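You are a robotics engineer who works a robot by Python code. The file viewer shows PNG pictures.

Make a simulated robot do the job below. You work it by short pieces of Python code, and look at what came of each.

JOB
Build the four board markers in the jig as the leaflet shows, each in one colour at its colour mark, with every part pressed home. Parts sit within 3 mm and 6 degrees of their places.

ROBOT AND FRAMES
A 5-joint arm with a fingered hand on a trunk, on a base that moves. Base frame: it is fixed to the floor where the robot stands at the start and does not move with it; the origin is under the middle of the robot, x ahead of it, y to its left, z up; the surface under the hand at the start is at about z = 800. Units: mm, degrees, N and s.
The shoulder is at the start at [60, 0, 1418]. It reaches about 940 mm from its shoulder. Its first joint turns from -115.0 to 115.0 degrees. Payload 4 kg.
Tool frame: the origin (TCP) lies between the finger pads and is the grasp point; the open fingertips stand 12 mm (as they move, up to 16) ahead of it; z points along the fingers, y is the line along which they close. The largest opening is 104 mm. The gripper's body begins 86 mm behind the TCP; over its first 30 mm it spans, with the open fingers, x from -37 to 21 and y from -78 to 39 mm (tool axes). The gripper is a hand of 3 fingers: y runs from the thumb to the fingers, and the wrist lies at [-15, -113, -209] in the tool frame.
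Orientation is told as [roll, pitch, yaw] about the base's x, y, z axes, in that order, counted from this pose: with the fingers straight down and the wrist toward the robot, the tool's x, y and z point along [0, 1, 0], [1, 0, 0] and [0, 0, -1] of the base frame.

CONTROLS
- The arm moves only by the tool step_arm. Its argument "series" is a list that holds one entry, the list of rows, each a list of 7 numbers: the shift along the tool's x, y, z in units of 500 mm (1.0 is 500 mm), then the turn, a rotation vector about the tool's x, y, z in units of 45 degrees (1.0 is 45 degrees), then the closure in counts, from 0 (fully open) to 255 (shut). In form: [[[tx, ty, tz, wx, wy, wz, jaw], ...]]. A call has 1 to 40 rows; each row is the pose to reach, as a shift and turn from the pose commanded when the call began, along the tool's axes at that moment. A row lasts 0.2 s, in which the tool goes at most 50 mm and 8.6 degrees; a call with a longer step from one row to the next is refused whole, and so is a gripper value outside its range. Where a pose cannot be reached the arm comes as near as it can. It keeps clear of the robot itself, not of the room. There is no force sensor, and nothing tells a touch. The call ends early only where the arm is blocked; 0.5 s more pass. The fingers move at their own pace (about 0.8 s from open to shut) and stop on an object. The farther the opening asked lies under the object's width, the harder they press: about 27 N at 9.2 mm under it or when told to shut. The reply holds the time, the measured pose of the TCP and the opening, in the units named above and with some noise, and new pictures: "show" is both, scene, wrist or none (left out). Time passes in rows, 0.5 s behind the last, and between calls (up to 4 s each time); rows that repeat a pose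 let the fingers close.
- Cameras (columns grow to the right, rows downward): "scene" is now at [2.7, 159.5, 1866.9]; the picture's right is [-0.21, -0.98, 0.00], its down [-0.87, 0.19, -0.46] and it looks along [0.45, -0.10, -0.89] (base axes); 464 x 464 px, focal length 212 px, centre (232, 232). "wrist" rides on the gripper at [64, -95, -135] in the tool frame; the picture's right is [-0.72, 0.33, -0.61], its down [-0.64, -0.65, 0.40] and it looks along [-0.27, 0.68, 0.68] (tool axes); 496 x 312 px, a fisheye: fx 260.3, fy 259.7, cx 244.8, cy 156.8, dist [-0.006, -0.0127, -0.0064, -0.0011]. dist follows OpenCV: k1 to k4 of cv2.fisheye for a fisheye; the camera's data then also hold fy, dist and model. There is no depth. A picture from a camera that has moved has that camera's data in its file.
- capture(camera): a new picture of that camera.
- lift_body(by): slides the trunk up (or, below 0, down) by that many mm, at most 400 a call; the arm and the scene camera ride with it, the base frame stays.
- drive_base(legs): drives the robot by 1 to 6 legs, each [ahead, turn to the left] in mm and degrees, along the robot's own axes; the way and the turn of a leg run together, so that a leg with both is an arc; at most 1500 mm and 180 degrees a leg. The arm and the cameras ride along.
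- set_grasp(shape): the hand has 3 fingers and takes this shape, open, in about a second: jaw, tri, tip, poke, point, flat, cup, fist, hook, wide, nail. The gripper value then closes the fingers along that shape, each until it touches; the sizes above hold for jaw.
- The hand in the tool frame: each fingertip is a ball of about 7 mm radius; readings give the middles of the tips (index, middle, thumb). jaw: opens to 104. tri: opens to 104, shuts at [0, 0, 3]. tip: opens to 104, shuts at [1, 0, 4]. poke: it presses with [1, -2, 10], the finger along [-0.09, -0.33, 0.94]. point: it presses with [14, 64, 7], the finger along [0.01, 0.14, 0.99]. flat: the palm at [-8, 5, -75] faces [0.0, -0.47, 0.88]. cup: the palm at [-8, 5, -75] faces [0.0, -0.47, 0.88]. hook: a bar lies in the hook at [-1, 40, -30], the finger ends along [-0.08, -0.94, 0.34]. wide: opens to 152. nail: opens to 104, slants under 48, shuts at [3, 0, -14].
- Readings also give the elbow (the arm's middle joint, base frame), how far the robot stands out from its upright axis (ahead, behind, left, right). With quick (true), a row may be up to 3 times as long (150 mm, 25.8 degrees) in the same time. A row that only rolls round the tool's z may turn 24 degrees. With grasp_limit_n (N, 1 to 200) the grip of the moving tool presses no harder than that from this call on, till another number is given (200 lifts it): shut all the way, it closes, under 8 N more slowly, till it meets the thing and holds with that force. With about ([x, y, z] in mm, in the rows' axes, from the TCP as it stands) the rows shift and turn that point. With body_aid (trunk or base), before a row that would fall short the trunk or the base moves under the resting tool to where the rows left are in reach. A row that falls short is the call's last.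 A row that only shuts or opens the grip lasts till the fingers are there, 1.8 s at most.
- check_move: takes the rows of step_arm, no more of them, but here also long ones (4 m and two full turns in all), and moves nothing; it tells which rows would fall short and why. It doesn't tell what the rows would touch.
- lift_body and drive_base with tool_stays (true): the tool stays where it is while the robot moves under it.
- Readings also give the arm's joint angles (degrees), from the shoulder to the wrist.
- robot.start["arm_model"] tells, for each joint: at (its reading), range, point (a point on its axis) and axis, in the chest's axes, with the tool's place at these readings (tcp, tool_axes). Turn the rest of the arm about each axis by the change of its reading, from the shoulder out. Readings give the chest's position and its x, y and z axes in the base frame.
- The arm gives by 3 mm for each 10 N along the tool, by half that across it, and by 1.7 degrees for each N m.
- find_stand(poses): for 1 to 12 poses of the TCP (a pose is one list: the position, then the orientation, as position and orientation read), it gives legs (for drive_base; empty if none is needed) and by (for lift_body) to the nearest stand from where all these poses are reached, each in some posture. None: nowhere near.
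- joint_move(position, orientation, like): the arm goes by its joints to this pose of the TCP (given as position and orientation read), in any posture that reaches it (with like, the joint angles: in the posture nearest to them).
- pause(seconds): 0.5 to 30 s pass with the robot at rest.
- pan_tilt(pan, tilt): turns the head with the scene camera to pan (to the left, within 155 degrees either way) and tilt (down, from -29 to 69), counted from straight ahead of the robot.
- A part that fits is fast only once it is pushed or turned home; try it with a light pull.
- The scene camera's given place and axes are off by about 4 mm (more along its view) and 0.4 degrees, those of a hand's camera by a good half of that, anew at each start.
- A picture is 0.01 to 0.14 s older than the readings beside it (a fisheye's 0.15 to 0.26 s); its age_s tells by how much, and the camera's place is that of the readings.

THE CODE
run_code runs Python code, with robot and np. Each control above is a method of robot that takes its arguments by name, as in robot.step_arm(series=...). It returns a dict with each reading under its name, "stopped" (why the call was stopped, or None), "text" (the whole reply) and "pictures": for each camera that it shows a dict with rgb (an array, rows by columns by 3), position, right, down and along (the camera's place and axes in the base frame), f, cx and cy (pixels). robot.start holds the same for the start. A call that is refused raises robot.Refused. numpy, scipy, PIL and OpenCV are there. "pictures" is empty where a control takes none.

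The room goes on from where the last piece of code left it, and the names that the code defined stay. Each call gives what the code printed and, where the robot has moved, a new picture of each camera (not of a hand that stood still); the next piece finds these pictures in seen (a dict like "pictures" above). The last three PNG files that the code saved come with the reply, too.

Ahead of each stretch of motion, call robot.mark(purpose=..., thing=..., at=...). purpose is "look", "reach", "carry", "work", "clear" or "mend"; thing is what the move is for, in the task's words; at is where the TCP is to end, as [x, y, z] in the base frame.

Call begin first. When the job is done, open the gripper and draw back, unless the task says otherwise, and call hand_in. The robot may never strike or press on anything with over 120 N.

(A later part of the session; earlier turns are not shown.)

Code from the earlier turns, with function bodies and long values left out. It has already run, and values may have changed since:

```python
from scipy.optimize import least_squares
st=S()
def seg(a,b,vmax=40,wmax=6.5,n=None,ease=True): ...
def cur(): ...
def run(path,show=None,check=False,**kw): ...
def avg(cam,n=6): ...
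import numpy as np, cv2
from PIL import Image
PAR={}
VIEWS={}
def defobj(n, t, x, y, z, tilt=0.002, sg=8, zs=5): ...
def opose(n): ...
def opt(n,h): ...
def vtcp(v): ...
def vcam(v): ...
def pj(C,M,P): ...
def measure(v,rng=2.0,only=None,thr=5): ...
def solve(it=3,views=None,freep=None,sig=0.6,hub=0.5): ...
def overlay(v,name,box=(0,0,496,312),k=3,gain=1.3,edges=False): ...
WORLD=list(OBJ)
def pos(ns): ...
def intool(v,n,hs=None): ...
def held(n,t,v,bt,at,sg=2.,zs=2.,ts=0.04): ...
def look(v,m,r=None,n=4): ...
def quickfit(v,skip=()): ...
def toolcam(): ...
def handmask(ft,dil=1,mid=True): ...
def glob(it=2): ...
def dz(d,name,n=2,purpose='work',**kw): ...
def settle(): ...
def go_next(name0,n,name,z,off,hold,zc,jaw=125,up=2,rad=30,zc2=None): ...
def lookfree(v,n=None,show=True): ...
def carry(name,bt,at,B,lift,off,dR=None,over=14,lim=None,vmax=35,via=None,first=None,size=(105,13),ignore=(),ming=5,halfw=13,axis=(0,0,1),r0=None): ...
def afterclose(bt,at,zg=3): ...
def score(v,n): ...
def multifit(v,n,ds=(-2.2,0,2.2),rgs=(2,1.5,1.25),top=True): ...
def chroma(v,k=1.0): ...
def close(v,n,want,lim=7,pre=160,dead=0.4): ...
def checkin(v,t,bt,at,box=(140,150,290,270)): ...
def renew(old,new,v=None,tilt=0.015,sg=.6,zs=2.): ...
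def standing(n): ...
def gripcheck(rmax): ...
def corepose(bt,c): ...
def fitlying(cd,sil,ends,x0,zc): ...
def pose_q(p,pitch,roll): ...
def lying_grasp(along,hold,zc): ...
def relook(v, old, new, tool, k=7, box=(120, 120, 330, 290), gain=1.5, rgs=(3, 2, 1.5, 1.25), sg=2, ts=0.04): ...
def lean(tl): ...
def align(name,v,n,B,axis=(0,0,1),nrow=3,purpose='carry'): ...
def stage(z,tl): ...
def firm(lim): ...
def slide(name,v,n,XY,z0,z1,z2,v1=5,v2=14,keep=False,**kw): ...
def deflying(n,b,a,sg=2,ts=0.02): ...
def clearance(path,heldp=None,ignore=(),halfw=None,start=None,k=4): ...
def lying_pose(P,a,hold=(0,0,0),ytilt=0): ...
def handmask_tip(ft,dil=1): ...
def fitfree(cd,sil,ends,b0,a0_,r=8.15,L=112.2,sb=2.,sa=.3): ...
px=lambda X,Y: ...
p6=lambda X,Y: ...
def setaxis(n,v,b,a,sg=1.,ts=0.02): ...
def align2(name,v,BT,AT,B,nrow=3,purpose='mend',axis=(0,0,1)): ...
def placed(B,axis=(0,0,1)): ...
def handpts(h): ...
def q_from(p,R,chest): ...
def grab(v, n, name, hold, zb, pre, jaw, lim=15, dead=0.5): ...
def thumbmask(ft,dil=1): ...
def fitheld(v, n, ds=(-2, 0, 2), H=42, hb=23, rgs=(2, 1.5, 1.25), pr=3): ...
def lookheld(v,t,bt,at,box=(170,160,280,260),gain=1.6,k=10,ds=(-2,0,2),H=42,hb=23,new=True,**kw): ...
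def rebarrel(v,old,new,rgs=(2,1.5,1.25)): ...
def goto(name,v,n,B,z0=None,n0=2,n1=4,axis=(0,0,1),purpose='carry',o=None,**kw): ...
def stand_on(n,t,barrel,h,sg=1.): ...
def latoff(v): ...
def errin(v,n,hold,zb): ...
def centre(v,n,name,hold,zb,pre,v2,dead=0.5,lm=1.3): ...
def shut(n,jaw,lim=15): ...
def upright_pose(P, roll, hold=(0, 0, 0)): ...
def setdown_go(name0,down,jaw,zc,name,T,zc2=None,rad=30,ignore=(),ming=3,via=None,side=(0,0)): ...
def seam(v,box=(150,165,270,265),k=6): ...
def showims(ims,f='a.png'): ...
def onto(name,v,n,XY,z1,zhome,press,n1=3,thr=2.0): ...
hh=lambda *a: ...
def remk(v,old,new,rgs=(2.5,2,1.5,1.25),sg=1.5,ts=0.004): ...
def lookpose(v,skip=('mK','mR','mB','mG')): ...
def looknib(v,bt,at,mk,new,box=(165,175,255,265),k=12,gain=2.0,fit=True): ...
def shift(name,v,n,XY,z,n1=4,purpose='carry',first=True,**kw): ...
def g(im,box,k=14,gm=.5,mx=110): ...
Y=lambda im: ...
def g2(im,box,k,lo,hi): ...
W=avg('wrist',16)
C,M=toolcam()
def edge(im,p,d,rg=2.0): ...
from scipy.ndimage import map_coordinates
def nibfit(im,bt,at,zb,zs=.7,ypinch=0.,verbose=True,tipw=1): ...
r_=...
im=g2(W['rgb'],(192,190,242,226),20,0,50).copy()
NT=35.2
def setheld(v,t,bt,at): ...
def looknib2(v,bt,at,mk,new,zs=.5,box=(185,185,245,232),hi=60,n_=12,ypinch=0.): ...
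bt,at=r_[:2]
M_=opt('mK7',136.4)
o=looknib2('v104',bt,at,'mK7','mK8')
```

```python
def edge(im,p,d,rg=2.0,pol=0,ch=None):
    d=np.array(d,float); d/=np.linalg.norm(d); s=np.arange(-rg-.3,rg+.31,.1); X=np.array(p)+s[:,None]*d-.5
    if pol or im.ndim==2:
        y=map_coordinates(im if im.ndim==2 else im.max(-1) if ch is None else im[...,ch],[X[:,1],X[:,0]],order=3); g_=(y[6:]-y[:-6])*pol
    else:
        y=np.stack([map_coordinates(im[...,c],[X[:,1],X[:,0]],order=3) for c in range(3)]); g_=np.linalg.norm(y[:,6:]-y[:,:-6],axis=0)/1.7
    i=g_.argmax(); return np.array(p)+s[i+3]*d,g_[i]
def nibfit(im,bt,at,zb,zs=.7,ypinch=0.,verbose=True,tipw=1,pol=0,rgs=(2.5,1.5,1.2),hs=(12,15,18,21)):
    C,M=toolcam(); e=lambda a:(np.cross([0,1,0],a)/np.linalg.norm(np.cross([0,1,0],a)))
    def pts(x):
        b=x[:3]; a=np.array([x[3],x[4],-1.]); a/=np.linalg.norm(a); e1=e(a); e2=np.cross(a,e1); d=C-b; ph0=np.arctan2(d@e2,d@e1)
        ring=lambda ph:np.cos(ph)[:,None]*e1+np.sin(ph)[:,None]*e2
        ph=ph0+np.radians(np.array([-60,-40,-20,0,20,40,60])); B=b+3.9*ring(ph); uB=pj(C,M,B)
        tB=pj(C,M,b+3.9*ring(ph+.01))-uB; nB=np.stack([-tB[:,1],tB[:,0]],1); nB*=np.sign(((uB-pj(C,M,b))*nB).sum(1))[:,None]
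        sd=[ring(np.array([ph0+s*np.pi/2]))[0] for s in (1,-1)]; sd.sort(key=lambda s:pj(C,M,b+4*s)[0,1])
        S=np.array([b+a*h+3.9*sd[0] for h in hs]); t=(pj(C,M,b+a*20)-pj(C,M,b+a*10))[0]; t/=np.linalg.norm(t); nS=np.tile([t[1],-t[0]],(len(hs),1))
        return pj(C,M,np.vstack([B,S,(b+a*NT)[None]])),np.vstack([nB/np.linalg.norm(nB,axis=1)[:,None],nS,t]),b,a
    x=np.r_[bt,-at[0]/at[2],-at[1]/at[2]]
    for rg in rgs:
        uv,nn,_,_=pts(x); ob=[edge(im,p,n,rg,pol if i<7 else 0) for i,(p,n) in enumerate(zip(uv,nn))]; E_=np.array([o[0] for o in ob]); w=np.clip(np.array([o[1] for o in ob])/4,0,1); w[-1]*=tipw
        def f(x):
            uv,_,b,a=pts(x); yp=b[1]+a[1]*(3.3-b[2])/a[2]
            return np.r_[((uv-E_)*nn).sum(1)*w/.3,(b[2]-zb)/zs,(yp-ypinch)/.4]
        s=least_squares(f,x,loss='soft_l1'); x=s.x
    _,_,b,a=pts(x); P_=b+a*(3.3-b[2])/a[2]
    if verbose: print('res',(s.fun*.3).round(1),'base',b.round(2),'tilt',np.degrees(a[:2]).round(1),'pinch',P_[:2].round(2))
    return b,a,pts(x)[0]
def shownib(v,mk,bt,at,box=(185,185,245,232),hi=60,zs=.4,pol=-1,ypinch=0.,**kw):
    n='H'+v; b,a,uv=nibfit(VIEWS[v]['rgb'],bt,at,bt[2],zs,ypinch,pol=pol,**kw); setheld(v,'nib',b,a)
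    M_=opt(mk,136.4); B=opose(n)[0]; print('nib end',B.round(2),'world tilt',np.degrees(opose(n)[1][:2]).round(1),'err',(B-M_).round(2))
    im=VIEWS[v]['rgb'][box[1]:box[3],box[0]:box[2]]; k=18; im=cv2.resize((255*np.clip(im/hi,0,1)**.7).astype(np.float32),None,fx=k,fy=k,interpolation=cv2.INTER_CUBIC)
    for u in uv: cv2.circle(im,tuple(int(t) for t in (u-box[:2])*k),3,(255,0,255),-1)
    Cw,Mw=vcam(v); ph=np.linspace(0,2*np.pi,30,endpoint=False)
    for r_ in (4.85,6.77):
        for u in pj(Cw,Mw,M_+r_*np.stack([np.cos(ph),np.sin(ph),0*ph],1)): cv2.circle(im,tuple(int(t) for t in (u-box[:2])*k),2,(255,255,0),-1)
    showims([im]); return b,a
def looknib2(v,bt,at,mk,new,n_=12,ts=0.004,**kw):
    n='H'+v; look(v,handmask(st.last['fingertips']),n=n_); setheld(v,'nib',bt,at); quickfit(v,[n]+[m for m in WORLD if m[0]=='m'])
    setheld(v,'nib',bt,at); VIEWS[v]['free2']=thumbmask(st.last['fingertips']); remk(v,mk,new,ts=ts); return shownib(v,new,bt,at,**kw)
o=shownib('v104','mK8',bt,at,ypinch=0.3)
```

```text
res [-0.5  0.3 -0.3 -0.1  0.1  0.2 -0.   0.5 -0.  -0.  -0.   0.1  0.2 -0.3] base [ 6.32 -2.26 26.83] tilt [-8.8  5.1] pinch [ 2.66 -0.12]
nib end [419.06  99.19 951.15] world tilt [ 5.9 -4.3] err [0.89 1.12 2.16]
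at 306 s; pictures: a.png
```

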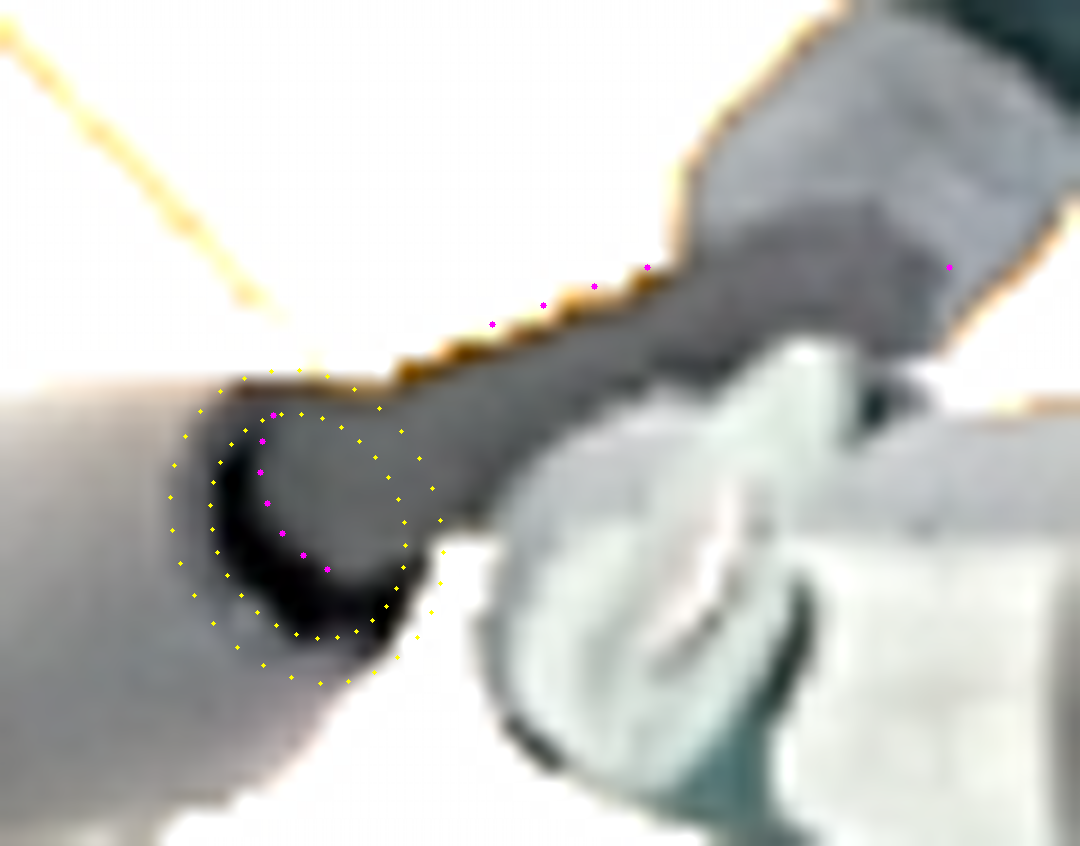

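```python
bt,at=o; lo,l=latoff('v104'); rd=np.array([l[1],-l[0],0])
A=(st.p-0.95*l-0.35*rd+[0,0,-0.8],st.pitch,st.roll,st.jaw); B=(st.p-0.95*l-0.7*rd+[0,0,-4.2],st.pitch,st.roll,st.jaw)
robot.mark(purpose='mend',thing='black nib',at=B[0].tolist()); run([A,A]+seg(A,B,n=2,ease=False)); settle(); o=looknib2('v105',bt,at,'mK8','mK9',ts=0.015,ypinch=0.3)
```

```text
{'time_s': 307.7, 'position': [420.5, 92.3, 974.7], 'orientation': [-3.1, -0.6, 14.1], 'width': 4.8, 'joint angles': [-10.2, 63.1, 0.0, 118.8, 0.0, -39.6, -5.1], 'chest position': [-88.8, 0.9, 1417.6], 'stopped': None}
  err [-0.4  0.4  2.2] [ 0.2 -0.2 -0.2]
settled 308.2 [420.5, 92.4, 974.6] [-3.1, -0.6, 14.1] 4.1 [[0.9, 7.8, 4.3], [-7.9, -3.3, -52.8], [0.1, -9.7, 3.1]]
{'v105': 0.23}
v105 dpose [0.09, -0.42, 0.04] [-0.05  0.04 -0.06] offs [0.9  1.51 1.62]
mK9 [418.1  98.2 812.6] [ 0. -0.] 0.81 0.36
mK9 top [418.18  98.16 948.99]
res [-0.1  0.3  0.4 -0.2 -0.6  0.   0.1 -0.1 -0.3 -0.1  0.4  0.   0.  -0. ] base [ 4.92 -2.86 26.87] tilt [-4.2  7.5] pinch [3.15 0.24]
nib end [418.39  96.18 946.96] world tilt [7.  0.5] err [ 0.21 -1.98 -2.03]
at 308 s; pictures: scene, wrist, a.png
```

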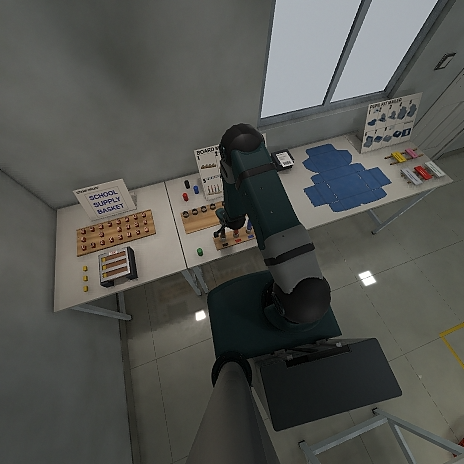

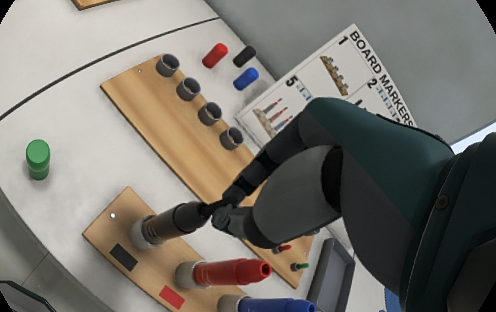

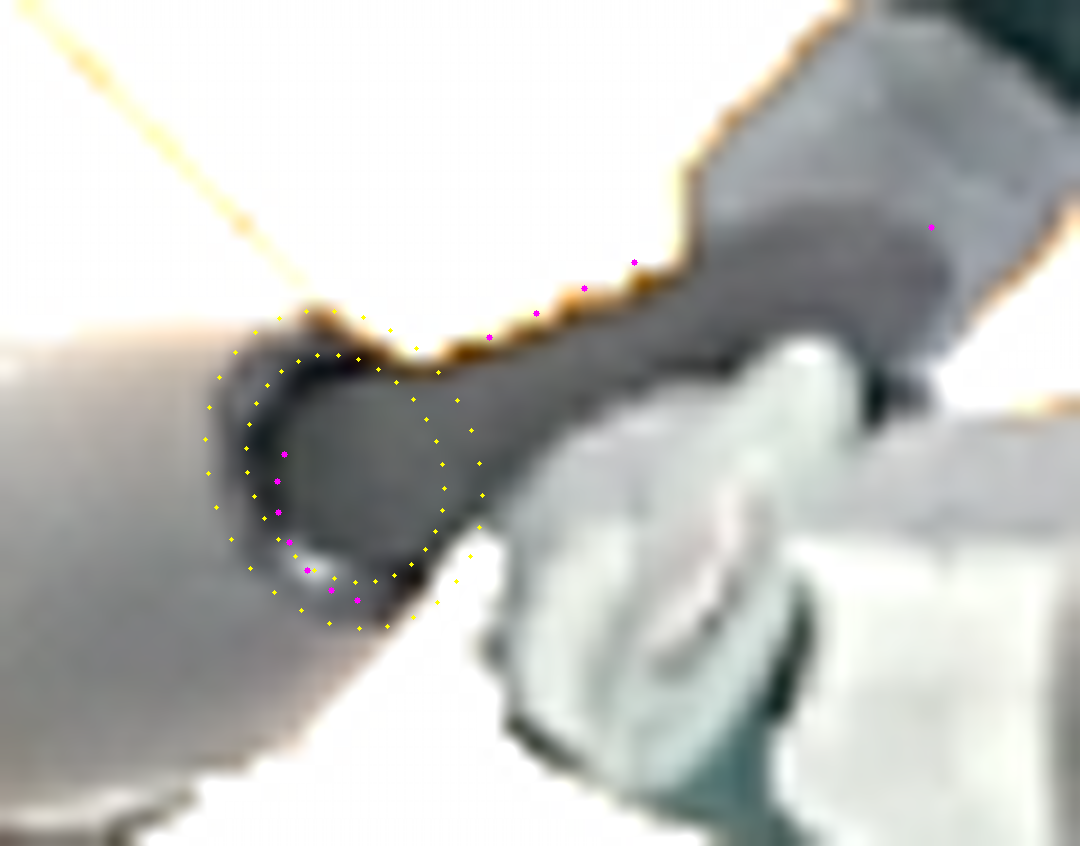

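```python
bx=(193,192,243,224)
ims=[g2(VIEWS[v]['rgb'],bx,14,0,45) for v in ('v103','v104','v105')]
W=avg('wrist',20); ims.append(g2(W['rgb'],bx,14,0,45))
for im in ims:
    for u in range(195,243,5): cv2.line(im,((u-193)*14,0),((u-193)*14,448),(255,120,0),1)
    for u in range(195,224,5): cv2.line(im,(0,(u-192)*14),(700,(u-192)*14),(255,120,0),1)
Image.fromarray(np.clip(np.vstack([np.hstack(ims[:2]),np.hstack(ims[2:])]),0,255).astype(np.uint8)).save('a.png')
print(Y(W['rgb'])[203:219,195:212].round().astype(int))
```

```text
[[ 51  51  50  46  35  31  25  12  11  27  49  79 114 131 105  79  62]
 [ 42  42  39  28  18  14  13  10   9   6   8  22  57  86  47  13   9]
 [ 38  36  29  16  17  12   5   2   2   1   4   7  10  14  10  12  14]
 [ 36  30  20  17  17   9   3   5   7  11  14  15  14  15  16  17  17]
 [ 35  28  16  19  11   6   6   9  11  13  15  16  17  16  16  17  17]
 [ 33  28  15  12   5   5   9  11  12  13  15  16  17  16  16  16  16]
 [ 32  28  15   8   3   5  10  10  12  13  15  16  16  16  16  16  15]
 [ 31  28  16   8   4   5  10  10  12  13  14  15  15  16  15  14  13]
 [ 30  26  16  10   6   7  10  10  12  13  14  15  15  15  15  14  12]
 [ 28  26  19  15   6   6  10  11  12  13  13  14  14  15  15  14  11]
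 [ 27  27  22  17   8   5  10  10  12  12  13  14  14  14  14  11  11]
 [ 26  26  23  17  11   9  13  10  11  12  12  13  14  13  10  13  37]
 [ 25  25  24  16  13  18  24  14  11  11  12  13  14  11  12  48 165]
 [ 23  23  22  19  15  18  32  44  28  16  11   8   5   6  35  96 193]
 [ 24  24  24  24  22  19  20  28  22  17  14  10   4  11  64 145 149]
 [ 23  23  24  24  23  21  19  18  16  15  14  10  14  42 107 177 100]]
at 308 s; pictures: a.png
```

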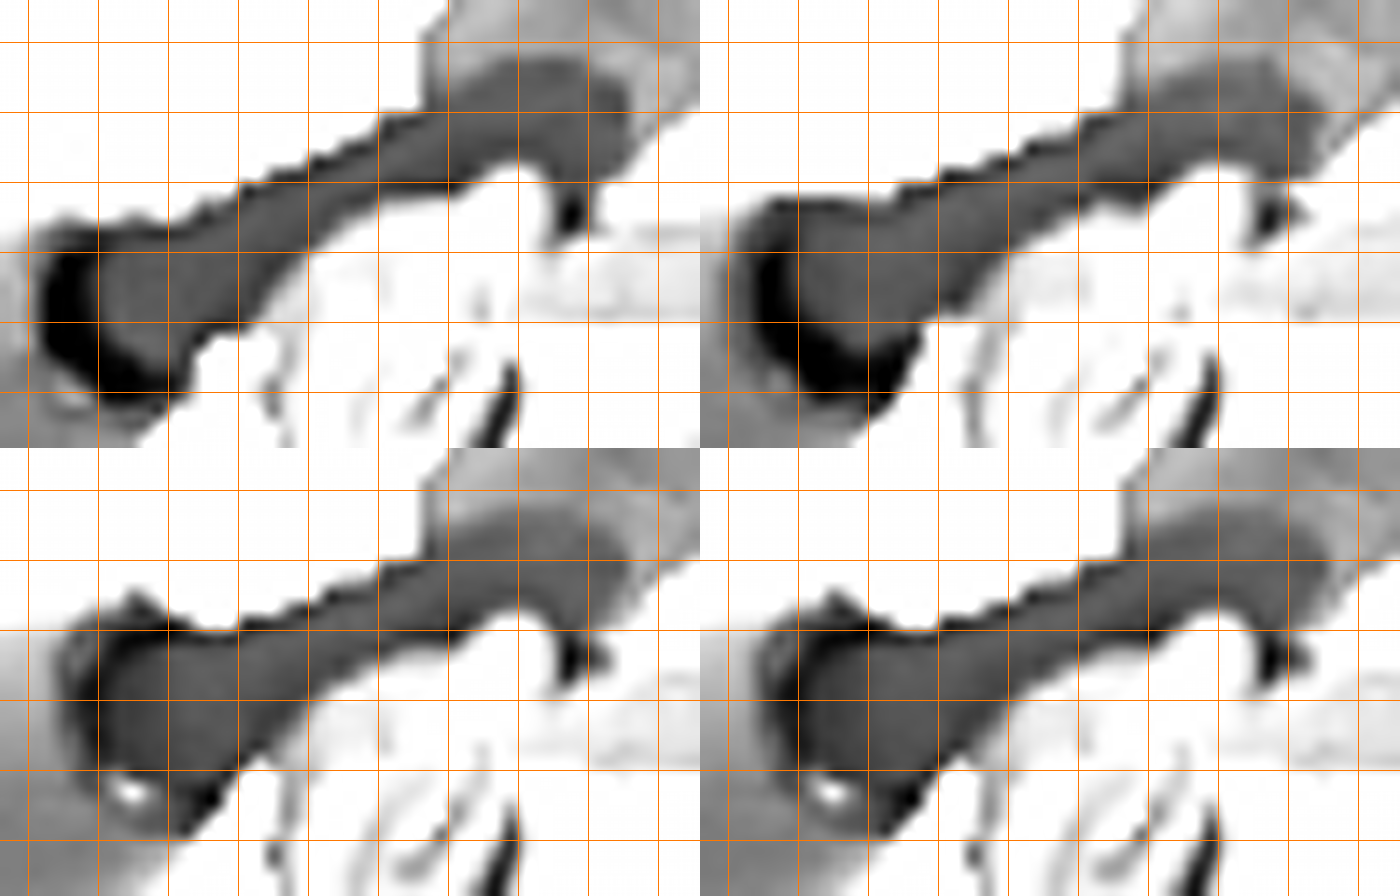

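```python
B=(st.p+[-1.2,0.9,-12],st.pitch,st.roll,st.jaw); robot.mark(purpose='work',thing='black nib',at=B[0].tolist()); run(seg(cur(),B,n=4)); settle()
def lookin(v,mk,new,ts=0.015,box=(175,180,255,245),hi=60,k=14):
    look(v,handmask(st.last['fingertips']),n=8); quickfit(v,[m for m in WORLD if m[0]=='m']); VIEWS[v]['free2']=thumbmask(st.last['fingertips']); remk(v,mk,new,ts=ts); print('tcp',vtcp(v)[0].round(1))
    im=VIEWS[v]['rgb'][box[1]:box[3],box[0]:box[2]]; im=cv2.resize((255*np.clip(im/hi,0,1)**.7).astype(np.float32),None,fx=k,fy=k,interpolation=cv2.INTER_CUBIC)
    for u in range(box[0]//10*10+10,box[2],10): cv2.line(im,((u-box[0])*k,0),((u-box[0])*k,2000),(255,120,0),1); cv2.putText(im,str(u),((u-box[0])*k+2,12),0,.45,(255,0,0),1)
    for u in range(box[1]//10*10+10,box[3],10): cv2.line(im,(0,(u-box[1])*k),(2000,(u-box[1])*k),(255,120,0),1); cv2.putText(im,str(u),(2,(u-box[1])*k-2),0,.45,(255,0,0),1)
    showims([im]); return im
im=lookin('v106','mK9','mK10')
```

```text
{'time_s': 309.4, 'position': [419.3, 93.9, 961.7], 'orientation': [-3.0, -0.6, 14.1], 'width': 4.4, 'joint angles': [-10.3, 65.1, 0.0, 117.8, 0.0, -40.5, -5.0], 'chest position': [-88.8, 0.9, 1417.6], 'stopped': None}
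  err [-0.4  1.1  1.2] [ 0.3 -0.1 -0.4]
settled 309.9 [419.3, 94.0, 961.8] [-3.0, -0.6, 14.1] 4.2 [[0.9, 7.8, 4.3], [-7.9, -3.3, -52.8], [0.1, -9.7, 3.1]]
{'v106': 0.23}
v106 dpose [0.11, -0.38, 0.29] [-0.06  0.03 -0.03] offs [-0.11  1.19  1.9 ]
mK10 [418.5  98.4 812.6] [-0.6 -0.3] 0.79 0.38
mK10 top [416.92  97.73 948.98]
tcp [419.6  94.  962.4]
at 310 s; pictures: scene, wrist, a.png
```

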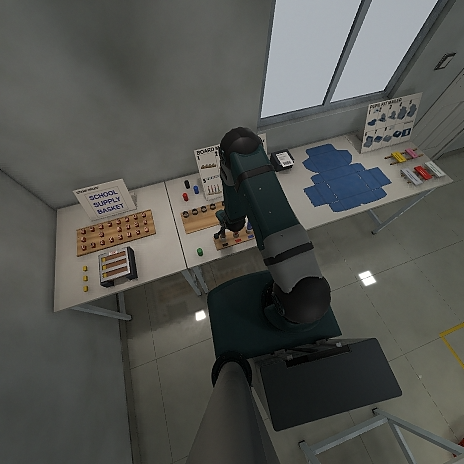

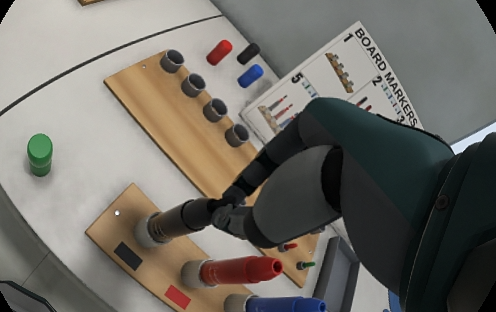

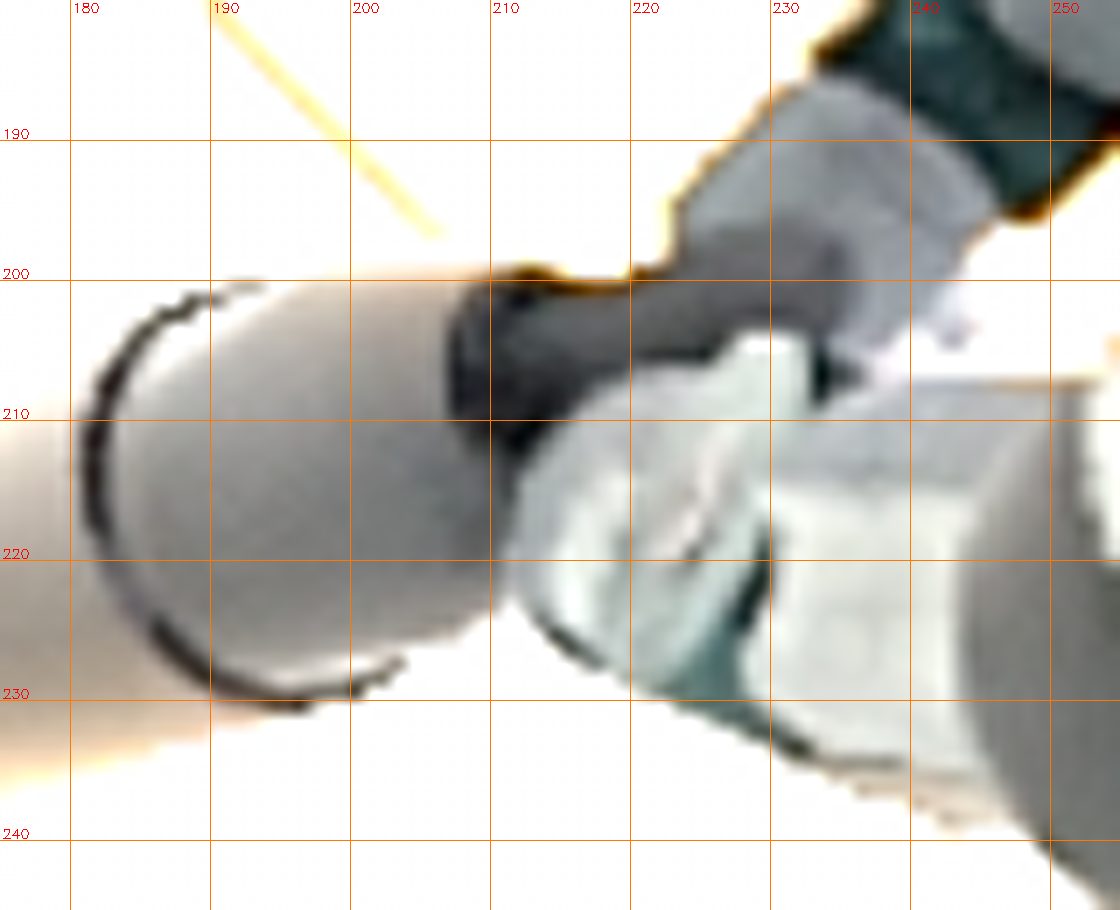

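```python
B=(st.p+[-0.8,1.8,0],st.pitch,st.roll,215); robot.mark(purpose='work',thing='black nib',at=B[0].tolist()); run([(st.p,st.pitch,st.roll,228),B,B]); settle()
im=lookin('v107','mK10','mK11',ts=0.004)
```

```text
{'time_s': 311.4, 'position': [418.2, 96.0, 961.1], 'orientation': [-3.1, -0.5, 14.7], 'width': 16.5, 'joint angles': [-10.7, 65.3, 0.0, 117.7, 0.0, -40.6, -5.1], 'chest position': [-88.8, 0.8, 1417.6], 'stopped': None}
  err [-0.7  1.4  0.6] [ 0.2 -0.1  0. ]
settled 311.9 [418.2, 96.1, 961.1] [-3.1, -0.5, 14.7] 16.9 [[1.4, 14.7, 3.7], [-9.0, -3.2, -47.1], [-0.7, -16.1, 2.5]]
{'v107': 0.22}
v107 dpose [0.51, -0.29, 0.24] [-0.04 -0.03 -0.09] offs [0.21 1.81 0.89]
mK11 [418.2  98.4 812.6] [-0.  -0.1] 0.43 0.25
mK11 top [418.15  98.12 948.99]
tcp [419.1  96.4 961.3]
at 312 s; pictures: scene, wrist, a.png
```

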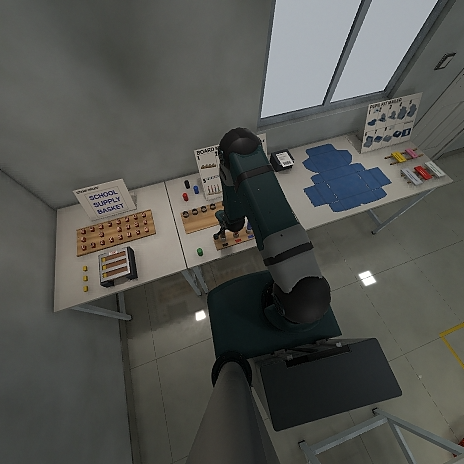

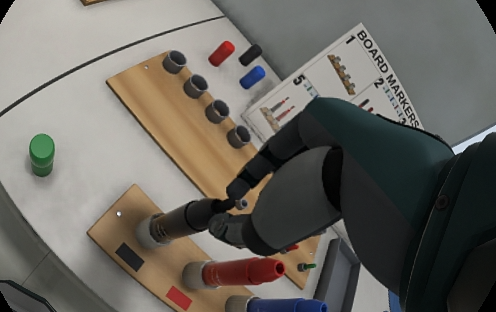

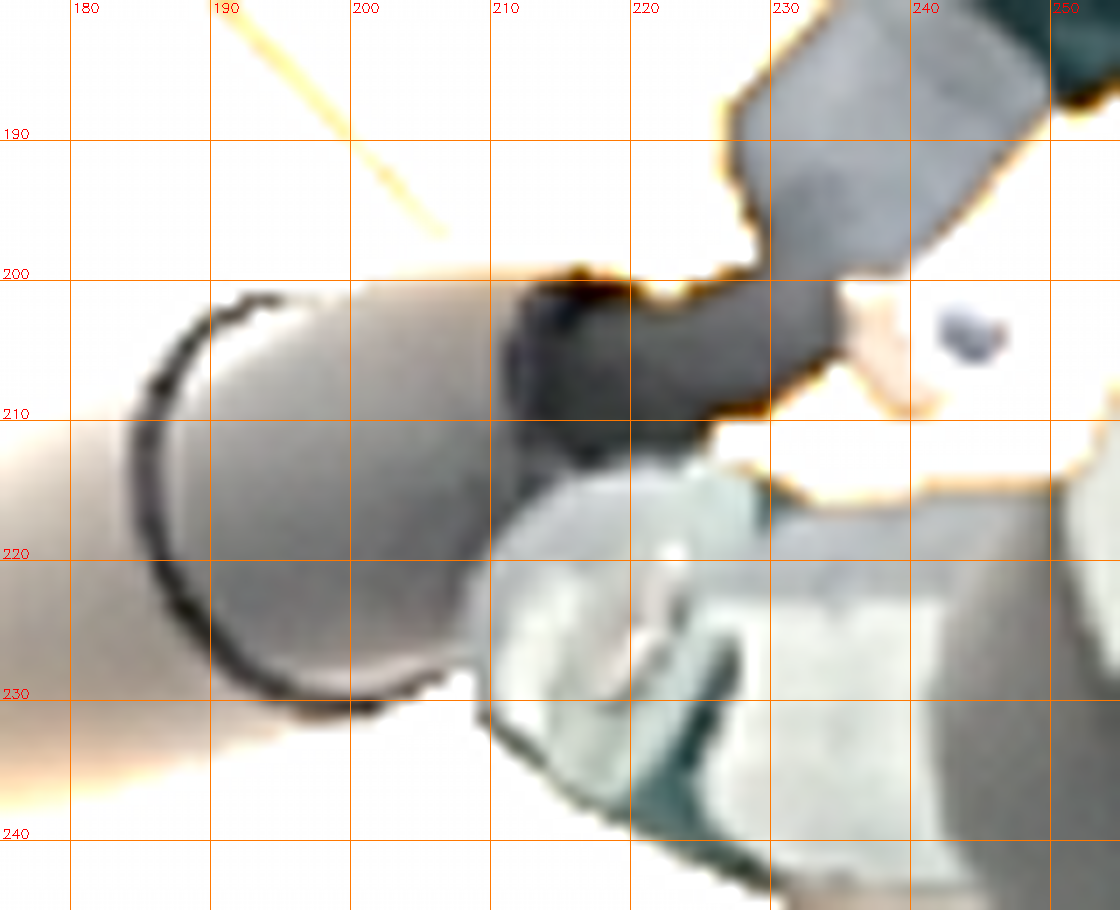

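```python
def nibtop(v,mk,n,z0=930,sg=.4,ts=0.01):
    M_=opt(mk,136.4); V=VIEWS[v]; fr=V['free']; V['free']=V.get('free2',fr); res=[]
    for z in (z0-3,z0-1,z0+1,z0+3):
        defobj(n,'nib',M_[0],M_[1],z,tilt=ts,sg=sg,zs=4)
        if n not in V['objs']: V['objs'].append(n)
        for rg in (2,1.5,1.25): measure(v,rg,only=[n]); solve(1,views=[v],freep=lambda k:k.startswith(n+'.'))
        res.append((score(v,n),[PAR[n+'.'+k] for k in ('x','y','z','tx','ty')]))
    res.sort(key=lambda r:-r[0]); print([(round(float(s),1),round(float(x[2]),1)) for s,x in res])
    for k,x in zip(('x','y','z','tx','ty'),res[0][1]): PAR[n+'.'+k]=x
    pos([n]); overlay(v,'a.png',(195,180,255,230),16,2.); V['free']=fr
nibtop('v107','mK11','jnK'); intool('v107','jnK')
```

```text
[(15.3, 933.1), (12.0, 931.7), (11.3, 931.5), (2.6, 927.0)]
jnK [418.2  98.1 933.1] [0.1 0.1] 0.38 0.26
jnK in tool: axis at z=0 [ 1.91 -0.42] base [ 3.37 -0.72 28.07] tilt [-2.97  0.61]
at 312 s; pictures: a.png
```

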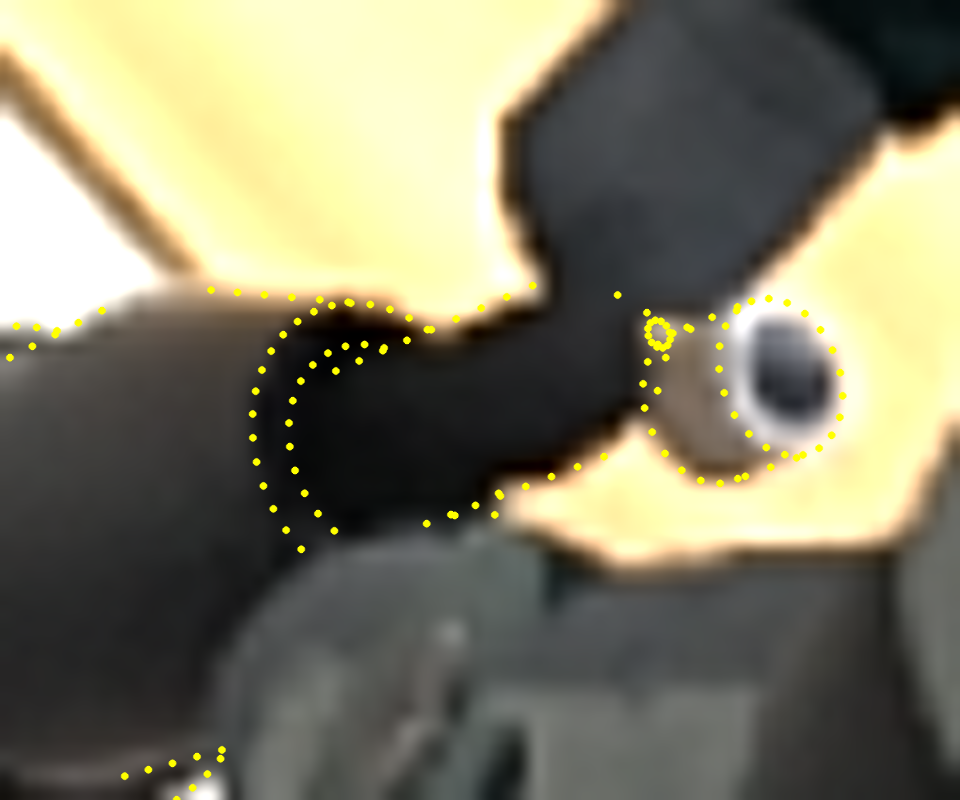

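```python
w=st.R@np.array([1.4,0,0]); w[2]=3.2; B=(st.p+w,st.pitch,st.roll,215); robot.mark(purpose='work',thing='black nib',at=(B[0]-[0,0,7]).tolist())
r=run([B,B,B[:3]+(246,),B[:3]+(246,)],grasp_limit_n=16); print(r['fingertips']); settle(); i1=lookin('v108','mK11','mK12',box=(190,185,245,230),k=13)
dz(-7,'black nib',n=3); settle(); i2=lookin('v109','mK12','mK13',box=(190,185,245,230),k=13); showims([i1,i2])
```

```text
{'time_s': 313.9, 'position': [418.6, 96.3, 964.0], 'orientation': [-3.1, -0.5, 14.7], 'width': 6.4, 'joint angles': [-10.7, 64.6, 0.0, 118.2, 0.0, -40.4, -5.1], 'chest position': [-88.8, 0.9, 1417.6], 'stopped': None}
  err [0.1 0.3 0.3] [ 0.2 -0.1 -0.2]
[[2.9, 5.8, 3.4], [-8.8, -2.9, -52.8], [-0.3, -9.0, 2.2]]
settled 314.5 [418.7, 96.3, 964.0] [-3.1, -0.5, 14.7] 5.6 [[2.9, 5.8, 3.4], [-9.4, -2.3, -58.3], [-0.7, -10.6, 3.1]]
{'v108': 0.23}
v108 dpose [-0.05, -0.33, 0.41] [-0.03 -0.04 -0.09] offs [0.37 0.62 1.56]
mK12 [417.5  98.7 812.6] [ 0.3 -0.2] 0.89 0.4
mK12 top [418.22  98.24 948.99]
tcp [418.9  96.6 965.2]
{'time_s': 315.6, 'position': [419.2, 96.2, 959.4], 'orientation': [-3.1, -0.5, 14.7], 'width': 4.8, 'joint angles': [-10.7, 65.5, 0.0, 117.5, 0.0, -40.6, -5.1], 'chest position': [-88.9, 0.7, 1417.6], 'stopped': None}
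  err [0.7 0.2 2.7] [ 0.2 -0.1 -0.2]
[[1.6, 5.5, 3.1], [-9.1, -3.3, -53.6], [1.4, -9.0, 2.5]]
settled 316.1 [419.1, 96.2, 959.3] [-3.1, -0.5, 14.7] 4.8 [[1.6, 5.5, 3.1], [-9.1, -3.3, -53.6], [1.4, -9.0, 2.5]]
{'v109': 0.24}
v109 dpose [0.04, 0.03, 0.25] [-0.02 -0.   -0.05] offs [0.76 0.75 3.25]
mK13 [417.9 100.  812.6] [-0.2  0.2] 0.97 0.48
mK13 top [417.42 100.37 948.99]
tcp [419.3  96.7 959.9]
at 316 s; pictures: scene, wrist, a.png
```

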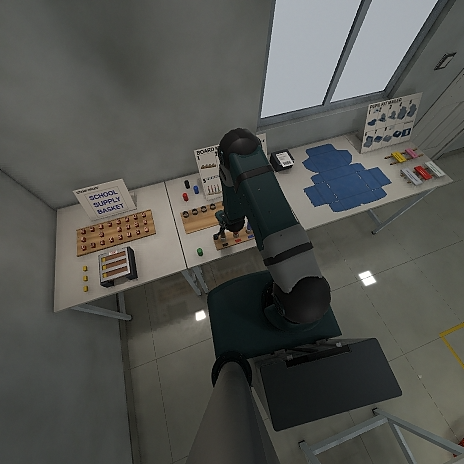

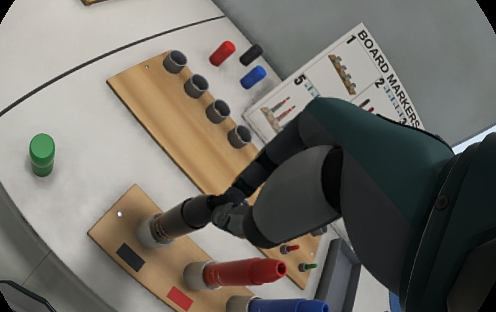

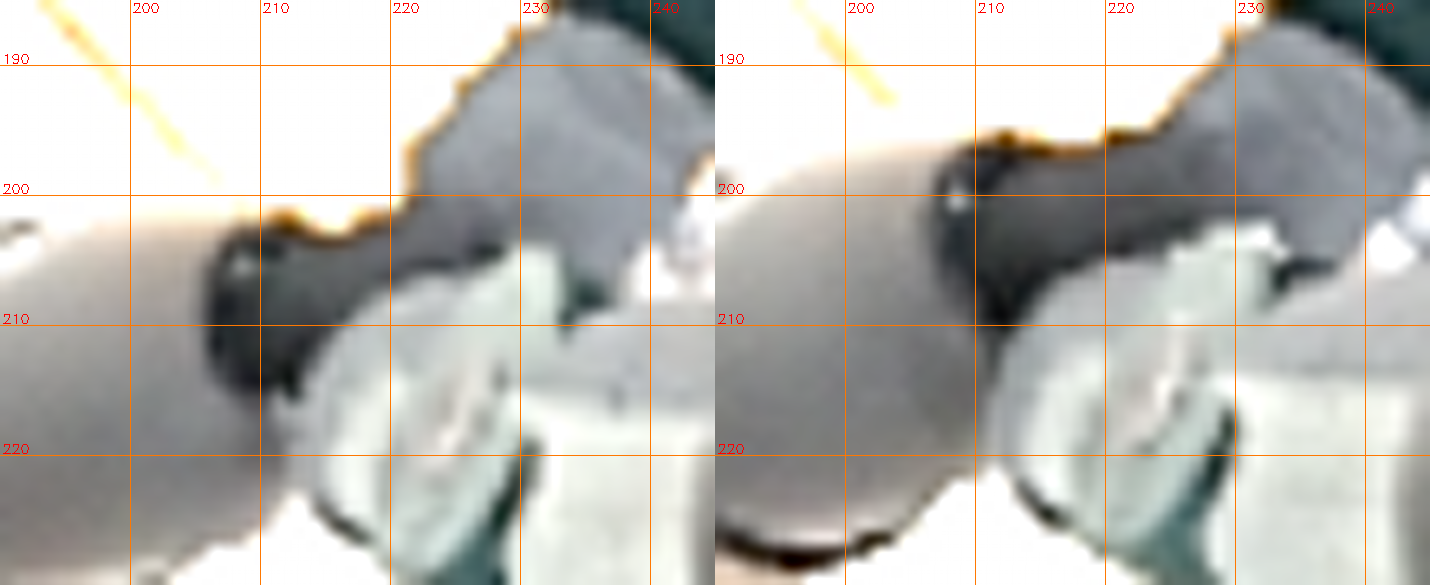

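```python
w=st.R@np.array([1.5,-0.2,0]); w[2]=5.5; B=(st.p+w,st.pitch,st.roll,215); robot.mark(purpose='mend',thing='black nib',at=B[0].tolist())
run([(st.p+[0,0,1.5],st.pitch,st.roll,222),B,B]); settle(); i1=lookin('v110','mK13','mK14',ts=0.004); nibtop('v110','mK14','jnK2',932); intool('v110','jnK2')
```

```text
{'time_s': 317.2, 'position': [416.9, 97.7, 964.4], 'orientation': [-3.0, -0.6, 14.8], 'width': 16.0, 'joint angles': [-10.9, 64.9, 0.0, 118.1, 0.0, -40.6, -5.0], 'chest position': [-88.8, 0.9, 1417.6], 'stopped': None}
  err [-1.   0.3  2.2] [ 0.3 -0.1 -0.3]
settled 317.7 [417.1, 97.7, 964.5] [-3.0, -0.6, 14.8] 18.9 [[1.5, 15.3, 3.8], [-8.3, -2.2, -47.0], [1.7, -15.3, 2.2]]
{'v110': 0.23}
v110 dpose [0.38, -0.26, 0.42] [-0.09 -0.03 -0.11] offs [-0.01  0.84  1.51]
mK14 [418.3  98.2 812.6] [-0.  -0.1] 0.43 0.28
mK14 top [418.16  98.07 948.99]
tcp [417.9  98.2 963.7]
[(13.5, 930.1), (13.3, 933.1), (12.1, 930.5), (11.0, 934.4)]
jnK2 [418.2  98.1 930.1] [0.1 0.1] 0.38 0.26
jnK2 in tool: axis at z=0 [-0.11  0.31] base [ 1.59 -0.05 33.5 ] tilt [-2.91  0.61]
at 318 s; pictures: scene, wrist, a.png
```

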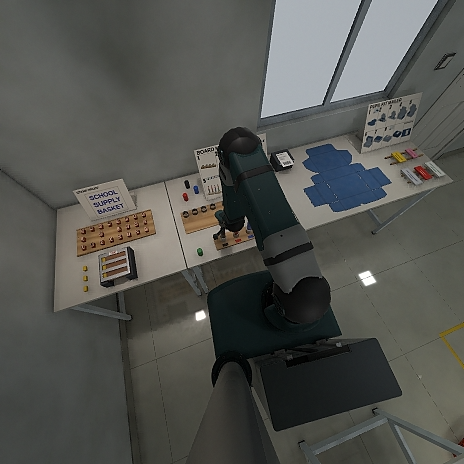

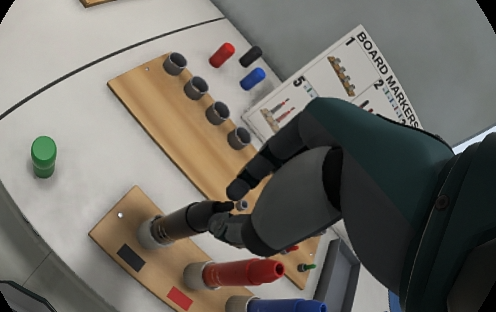

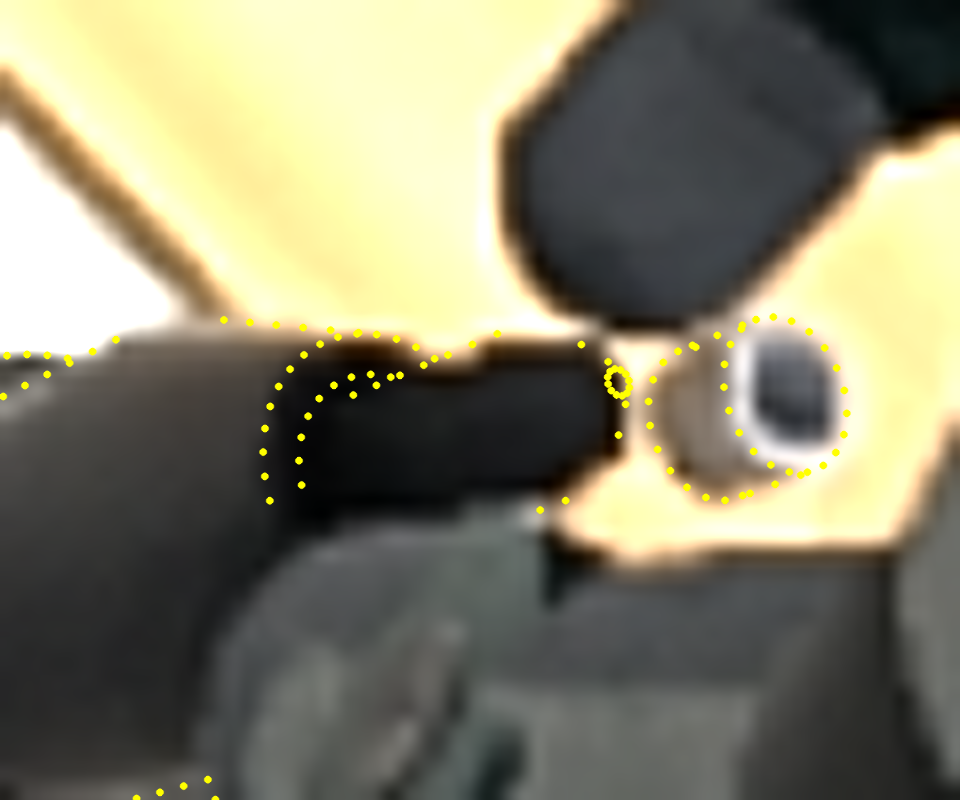

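```python
B=(st.p+[0,0,-1.0],st.pitch,st.roll,215); robot.mark(purpose='work',thing='black nib',at=(B[0]-[0,0,5]).tolist())
r=run([B,B[:3]+(246,),B[:3]+(246,)],grasp_limit_n=200); print(r['fingertips']); settle(); i0=lookin('v111','mK14','mK15',box=(180,185,240,235),k=8)
dz(-5.5,'black nib',n=2); settle(); i1=lookin('v112','mK15','mK16',box=(180,185,240,235),k=8)
dz(9,'black nib',n=3); settle(); i2=lookin('v113','mK16','mK17',box=(180,185,240,235),k=8); showims([i0,i1,i2])
```

```text
{'time_s': 319.3, 'position': [418.5, 98.2, 963.6], 'orientation': [-3.0, -0.6, 14.8], 'width': 7.0, 'joint angles': [-11.0, 64.9, 0.0, 118.0, 0.0, -40.5, -4.9], 'chest position': [-88.8, 0.9, 1417.6], 'stopped': None}
  err [0.6 0.8 2.4] [ 0.3 -0.1 -0.3]
[[2.0, 8.1, 2.5], [-9.7, -2.9, -53.8], [-0.6, -10.2, 2.2]]
settled 319.8 [418.5, 98.2, 963.7] [-3.0, -0.6, 14.8] 6.8 [[1.0, 7.2, 3.3], [-9.3, -3.2, -57.8], [-0.6, -10.2, 2.2]]
{'v111': 0.23}
v111 dpose [0.09, -0.21, 0.08] [-0.06  0.02 -0.08] offs [0.44 1.87 2.62]
mK15 [418.7  98.7 812.6] [-0.4  0. ] 0.81 0.39
mK15 top [417.74  98.75 948.99]
tcp [418.4  99.3 963.8]
{'time_s': 320.8, 'position': [418.8, 98.6, 961.0], 'orientation': [-3.0, -0.8, 14.8], 'width': 8.7, 'joint angles': [-11.0, 65.4, 0.0, 117.4, 0.0, -40.7, -4.8], 'chest position': [-89.4, -0.3, 1418.2], 'stopped': None}
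  err [0.9 1.2 5.3] [ 0.4 -0.3 -0.3]
[[1.0, 7.2, 3.3], [-9.5, -2.0, -58.0], [-0.6, -10.2, 2.2]]
settled 321.3 [418.7, 98.5, 961.0] [-3.0, -0.8, 14.8] 8.6 [[2.2, 7.3, 3.2], [-9.5, -2.0, -58.0], [-0.6, -10.2, 2.2]]
{'v112': 0.24}
v112 dpose [0.21, 0.21, 0.09] [-0.05  0.03 -0.02] offs [1.73 2.26 5.57]
mK16 [418.8  98.4 812.6] [0.2 0.2] 0.84 0.4
mK16 top [419.24  98.8  948.99]
tcp [419.7  99.6 961.2]
{'time_s': 322.5, 'position': [419.1, 98.7, 967.4], 'orientation': [-3.0, -0.5, 14.7], 'width': 5.8, 'joint angles': [-11.0, 64.3, 0.0, 118.1, 0.0, -40.1, -4.9], 'chest position': [-89.6, -0.0, 1417.5], 'stopped': None}
  err [1.2 1.3 2.7] [ 0.3 -0.  -0.4]
[[0.8, 8.0, 4.4], [-9.4, -1.9, -58.3], [0.6, -8.8, 2.3]]
settled 323.1 [419.0, 98.7, 967.3] [-3.0, -0.5, 14.7] 7.1 [[0.8, 9.2, 3.1], [-9.4, -1.9, -58.3], [0.6, -8.8, 2.3]]
{'v113': 0.23}
v113 dpose [0.36, 0.09, -0.22] [-0.04  0.01 -0.05] offs [1.77 2.18 2.21]
mK17 [419.1  98.3 812.6] [0.8 0.1] 0.83 0.39
mK17 top [421.11  98.57 948.98]
tcp [419.7  99.6 966.9]
at 323 s; pictures: scene, wrist, a.png
```

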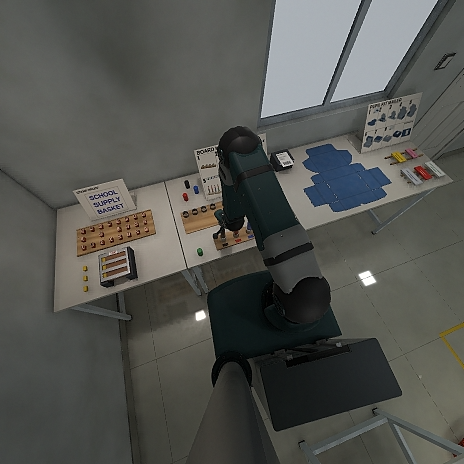

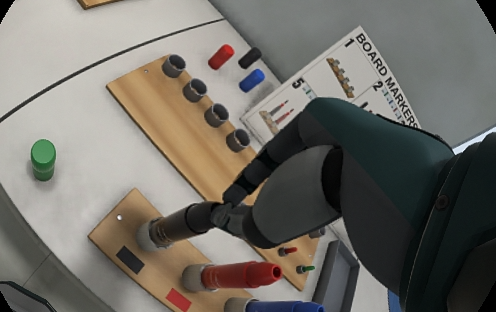

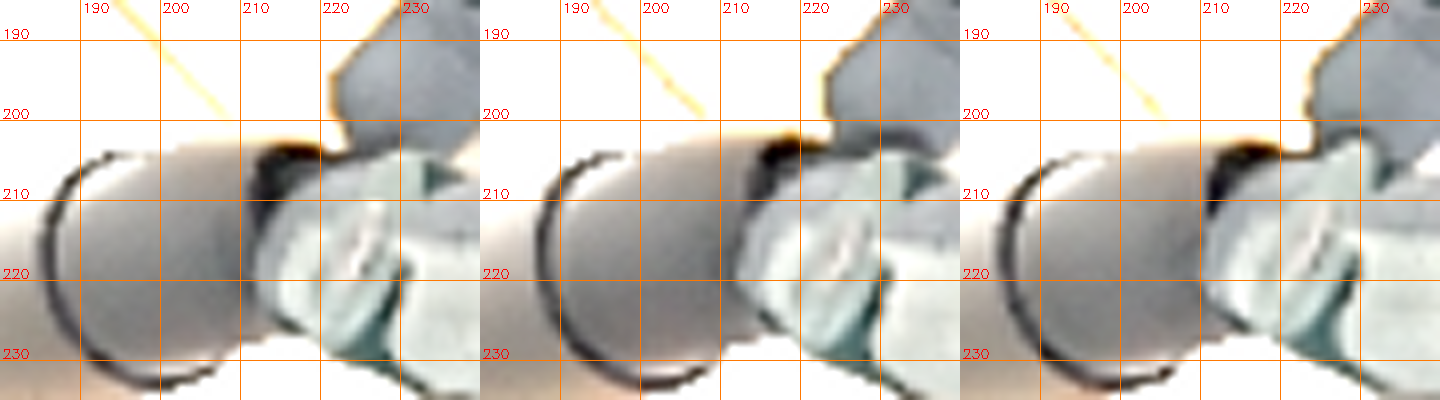

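```python
def crop(v,box,k,gm=.6,hi=200):
    im=VIEWS[v]['rgb'][box[1]:box[3],box[0]:box[2]]; return cv2.resize((255*np.clip(im/hi,0,1)**gm).astype(np.float32),None,fx=k,fy=k,interpolation=cv2.INTER_CUBIC)
def rectify(v,sock,z0=845,z1=955,k=6):
    # unrolled front of the barrel: rows are heights
    Cw,Mw=vcam(v); b=opose(sock)[0]; ph0=np.arctan2(Cw[1]-b[1],Cw[0]-b[0]); ph=ph0+np.radians(np.linspace(-65,65,int(29*k))); zz=np.arange(z1,z0,-1/k)
    P=np.stack([np.broadcast_to(b[0]+12.8*np.cos(ph),(len(zz),len(ph))),np.broadcast_to(b[1]+12.8*np.sin(ph),(len(zz),len(ph))),np.broadcast_to(zz[:,None],(len(zz),len(ph)))],-1)
    uv=pj(Cw,Mw,P.reshape(-1,3)).reshape(len(zz),len(ph),2)-.5; im=cv2.remap(VIEWS[v]['rgb'],uv[...,0].astype(np.float32),uv[...,1].astype(np.float32),cv2.INTER_CUBIC); im=(255*np.clip(im/180,0,1)**.6).astype(np.float32)
    for z in range(int(z0)//10*10+10,int(z1),10): cv2.line(im,(0,int((z1-z)*k)),(30,int((z1-z)*k)),(255,0,0),1); cv2.putText(im,str(z),(0,int((z1-z)*k)-2),0,.4,(255,0,0),1)
    return im
showims([rectify(v,'mK14',k=8) for v in ('v110','v111','v112','v113')])
```

```text
at 323 s; pictures: a.png
```

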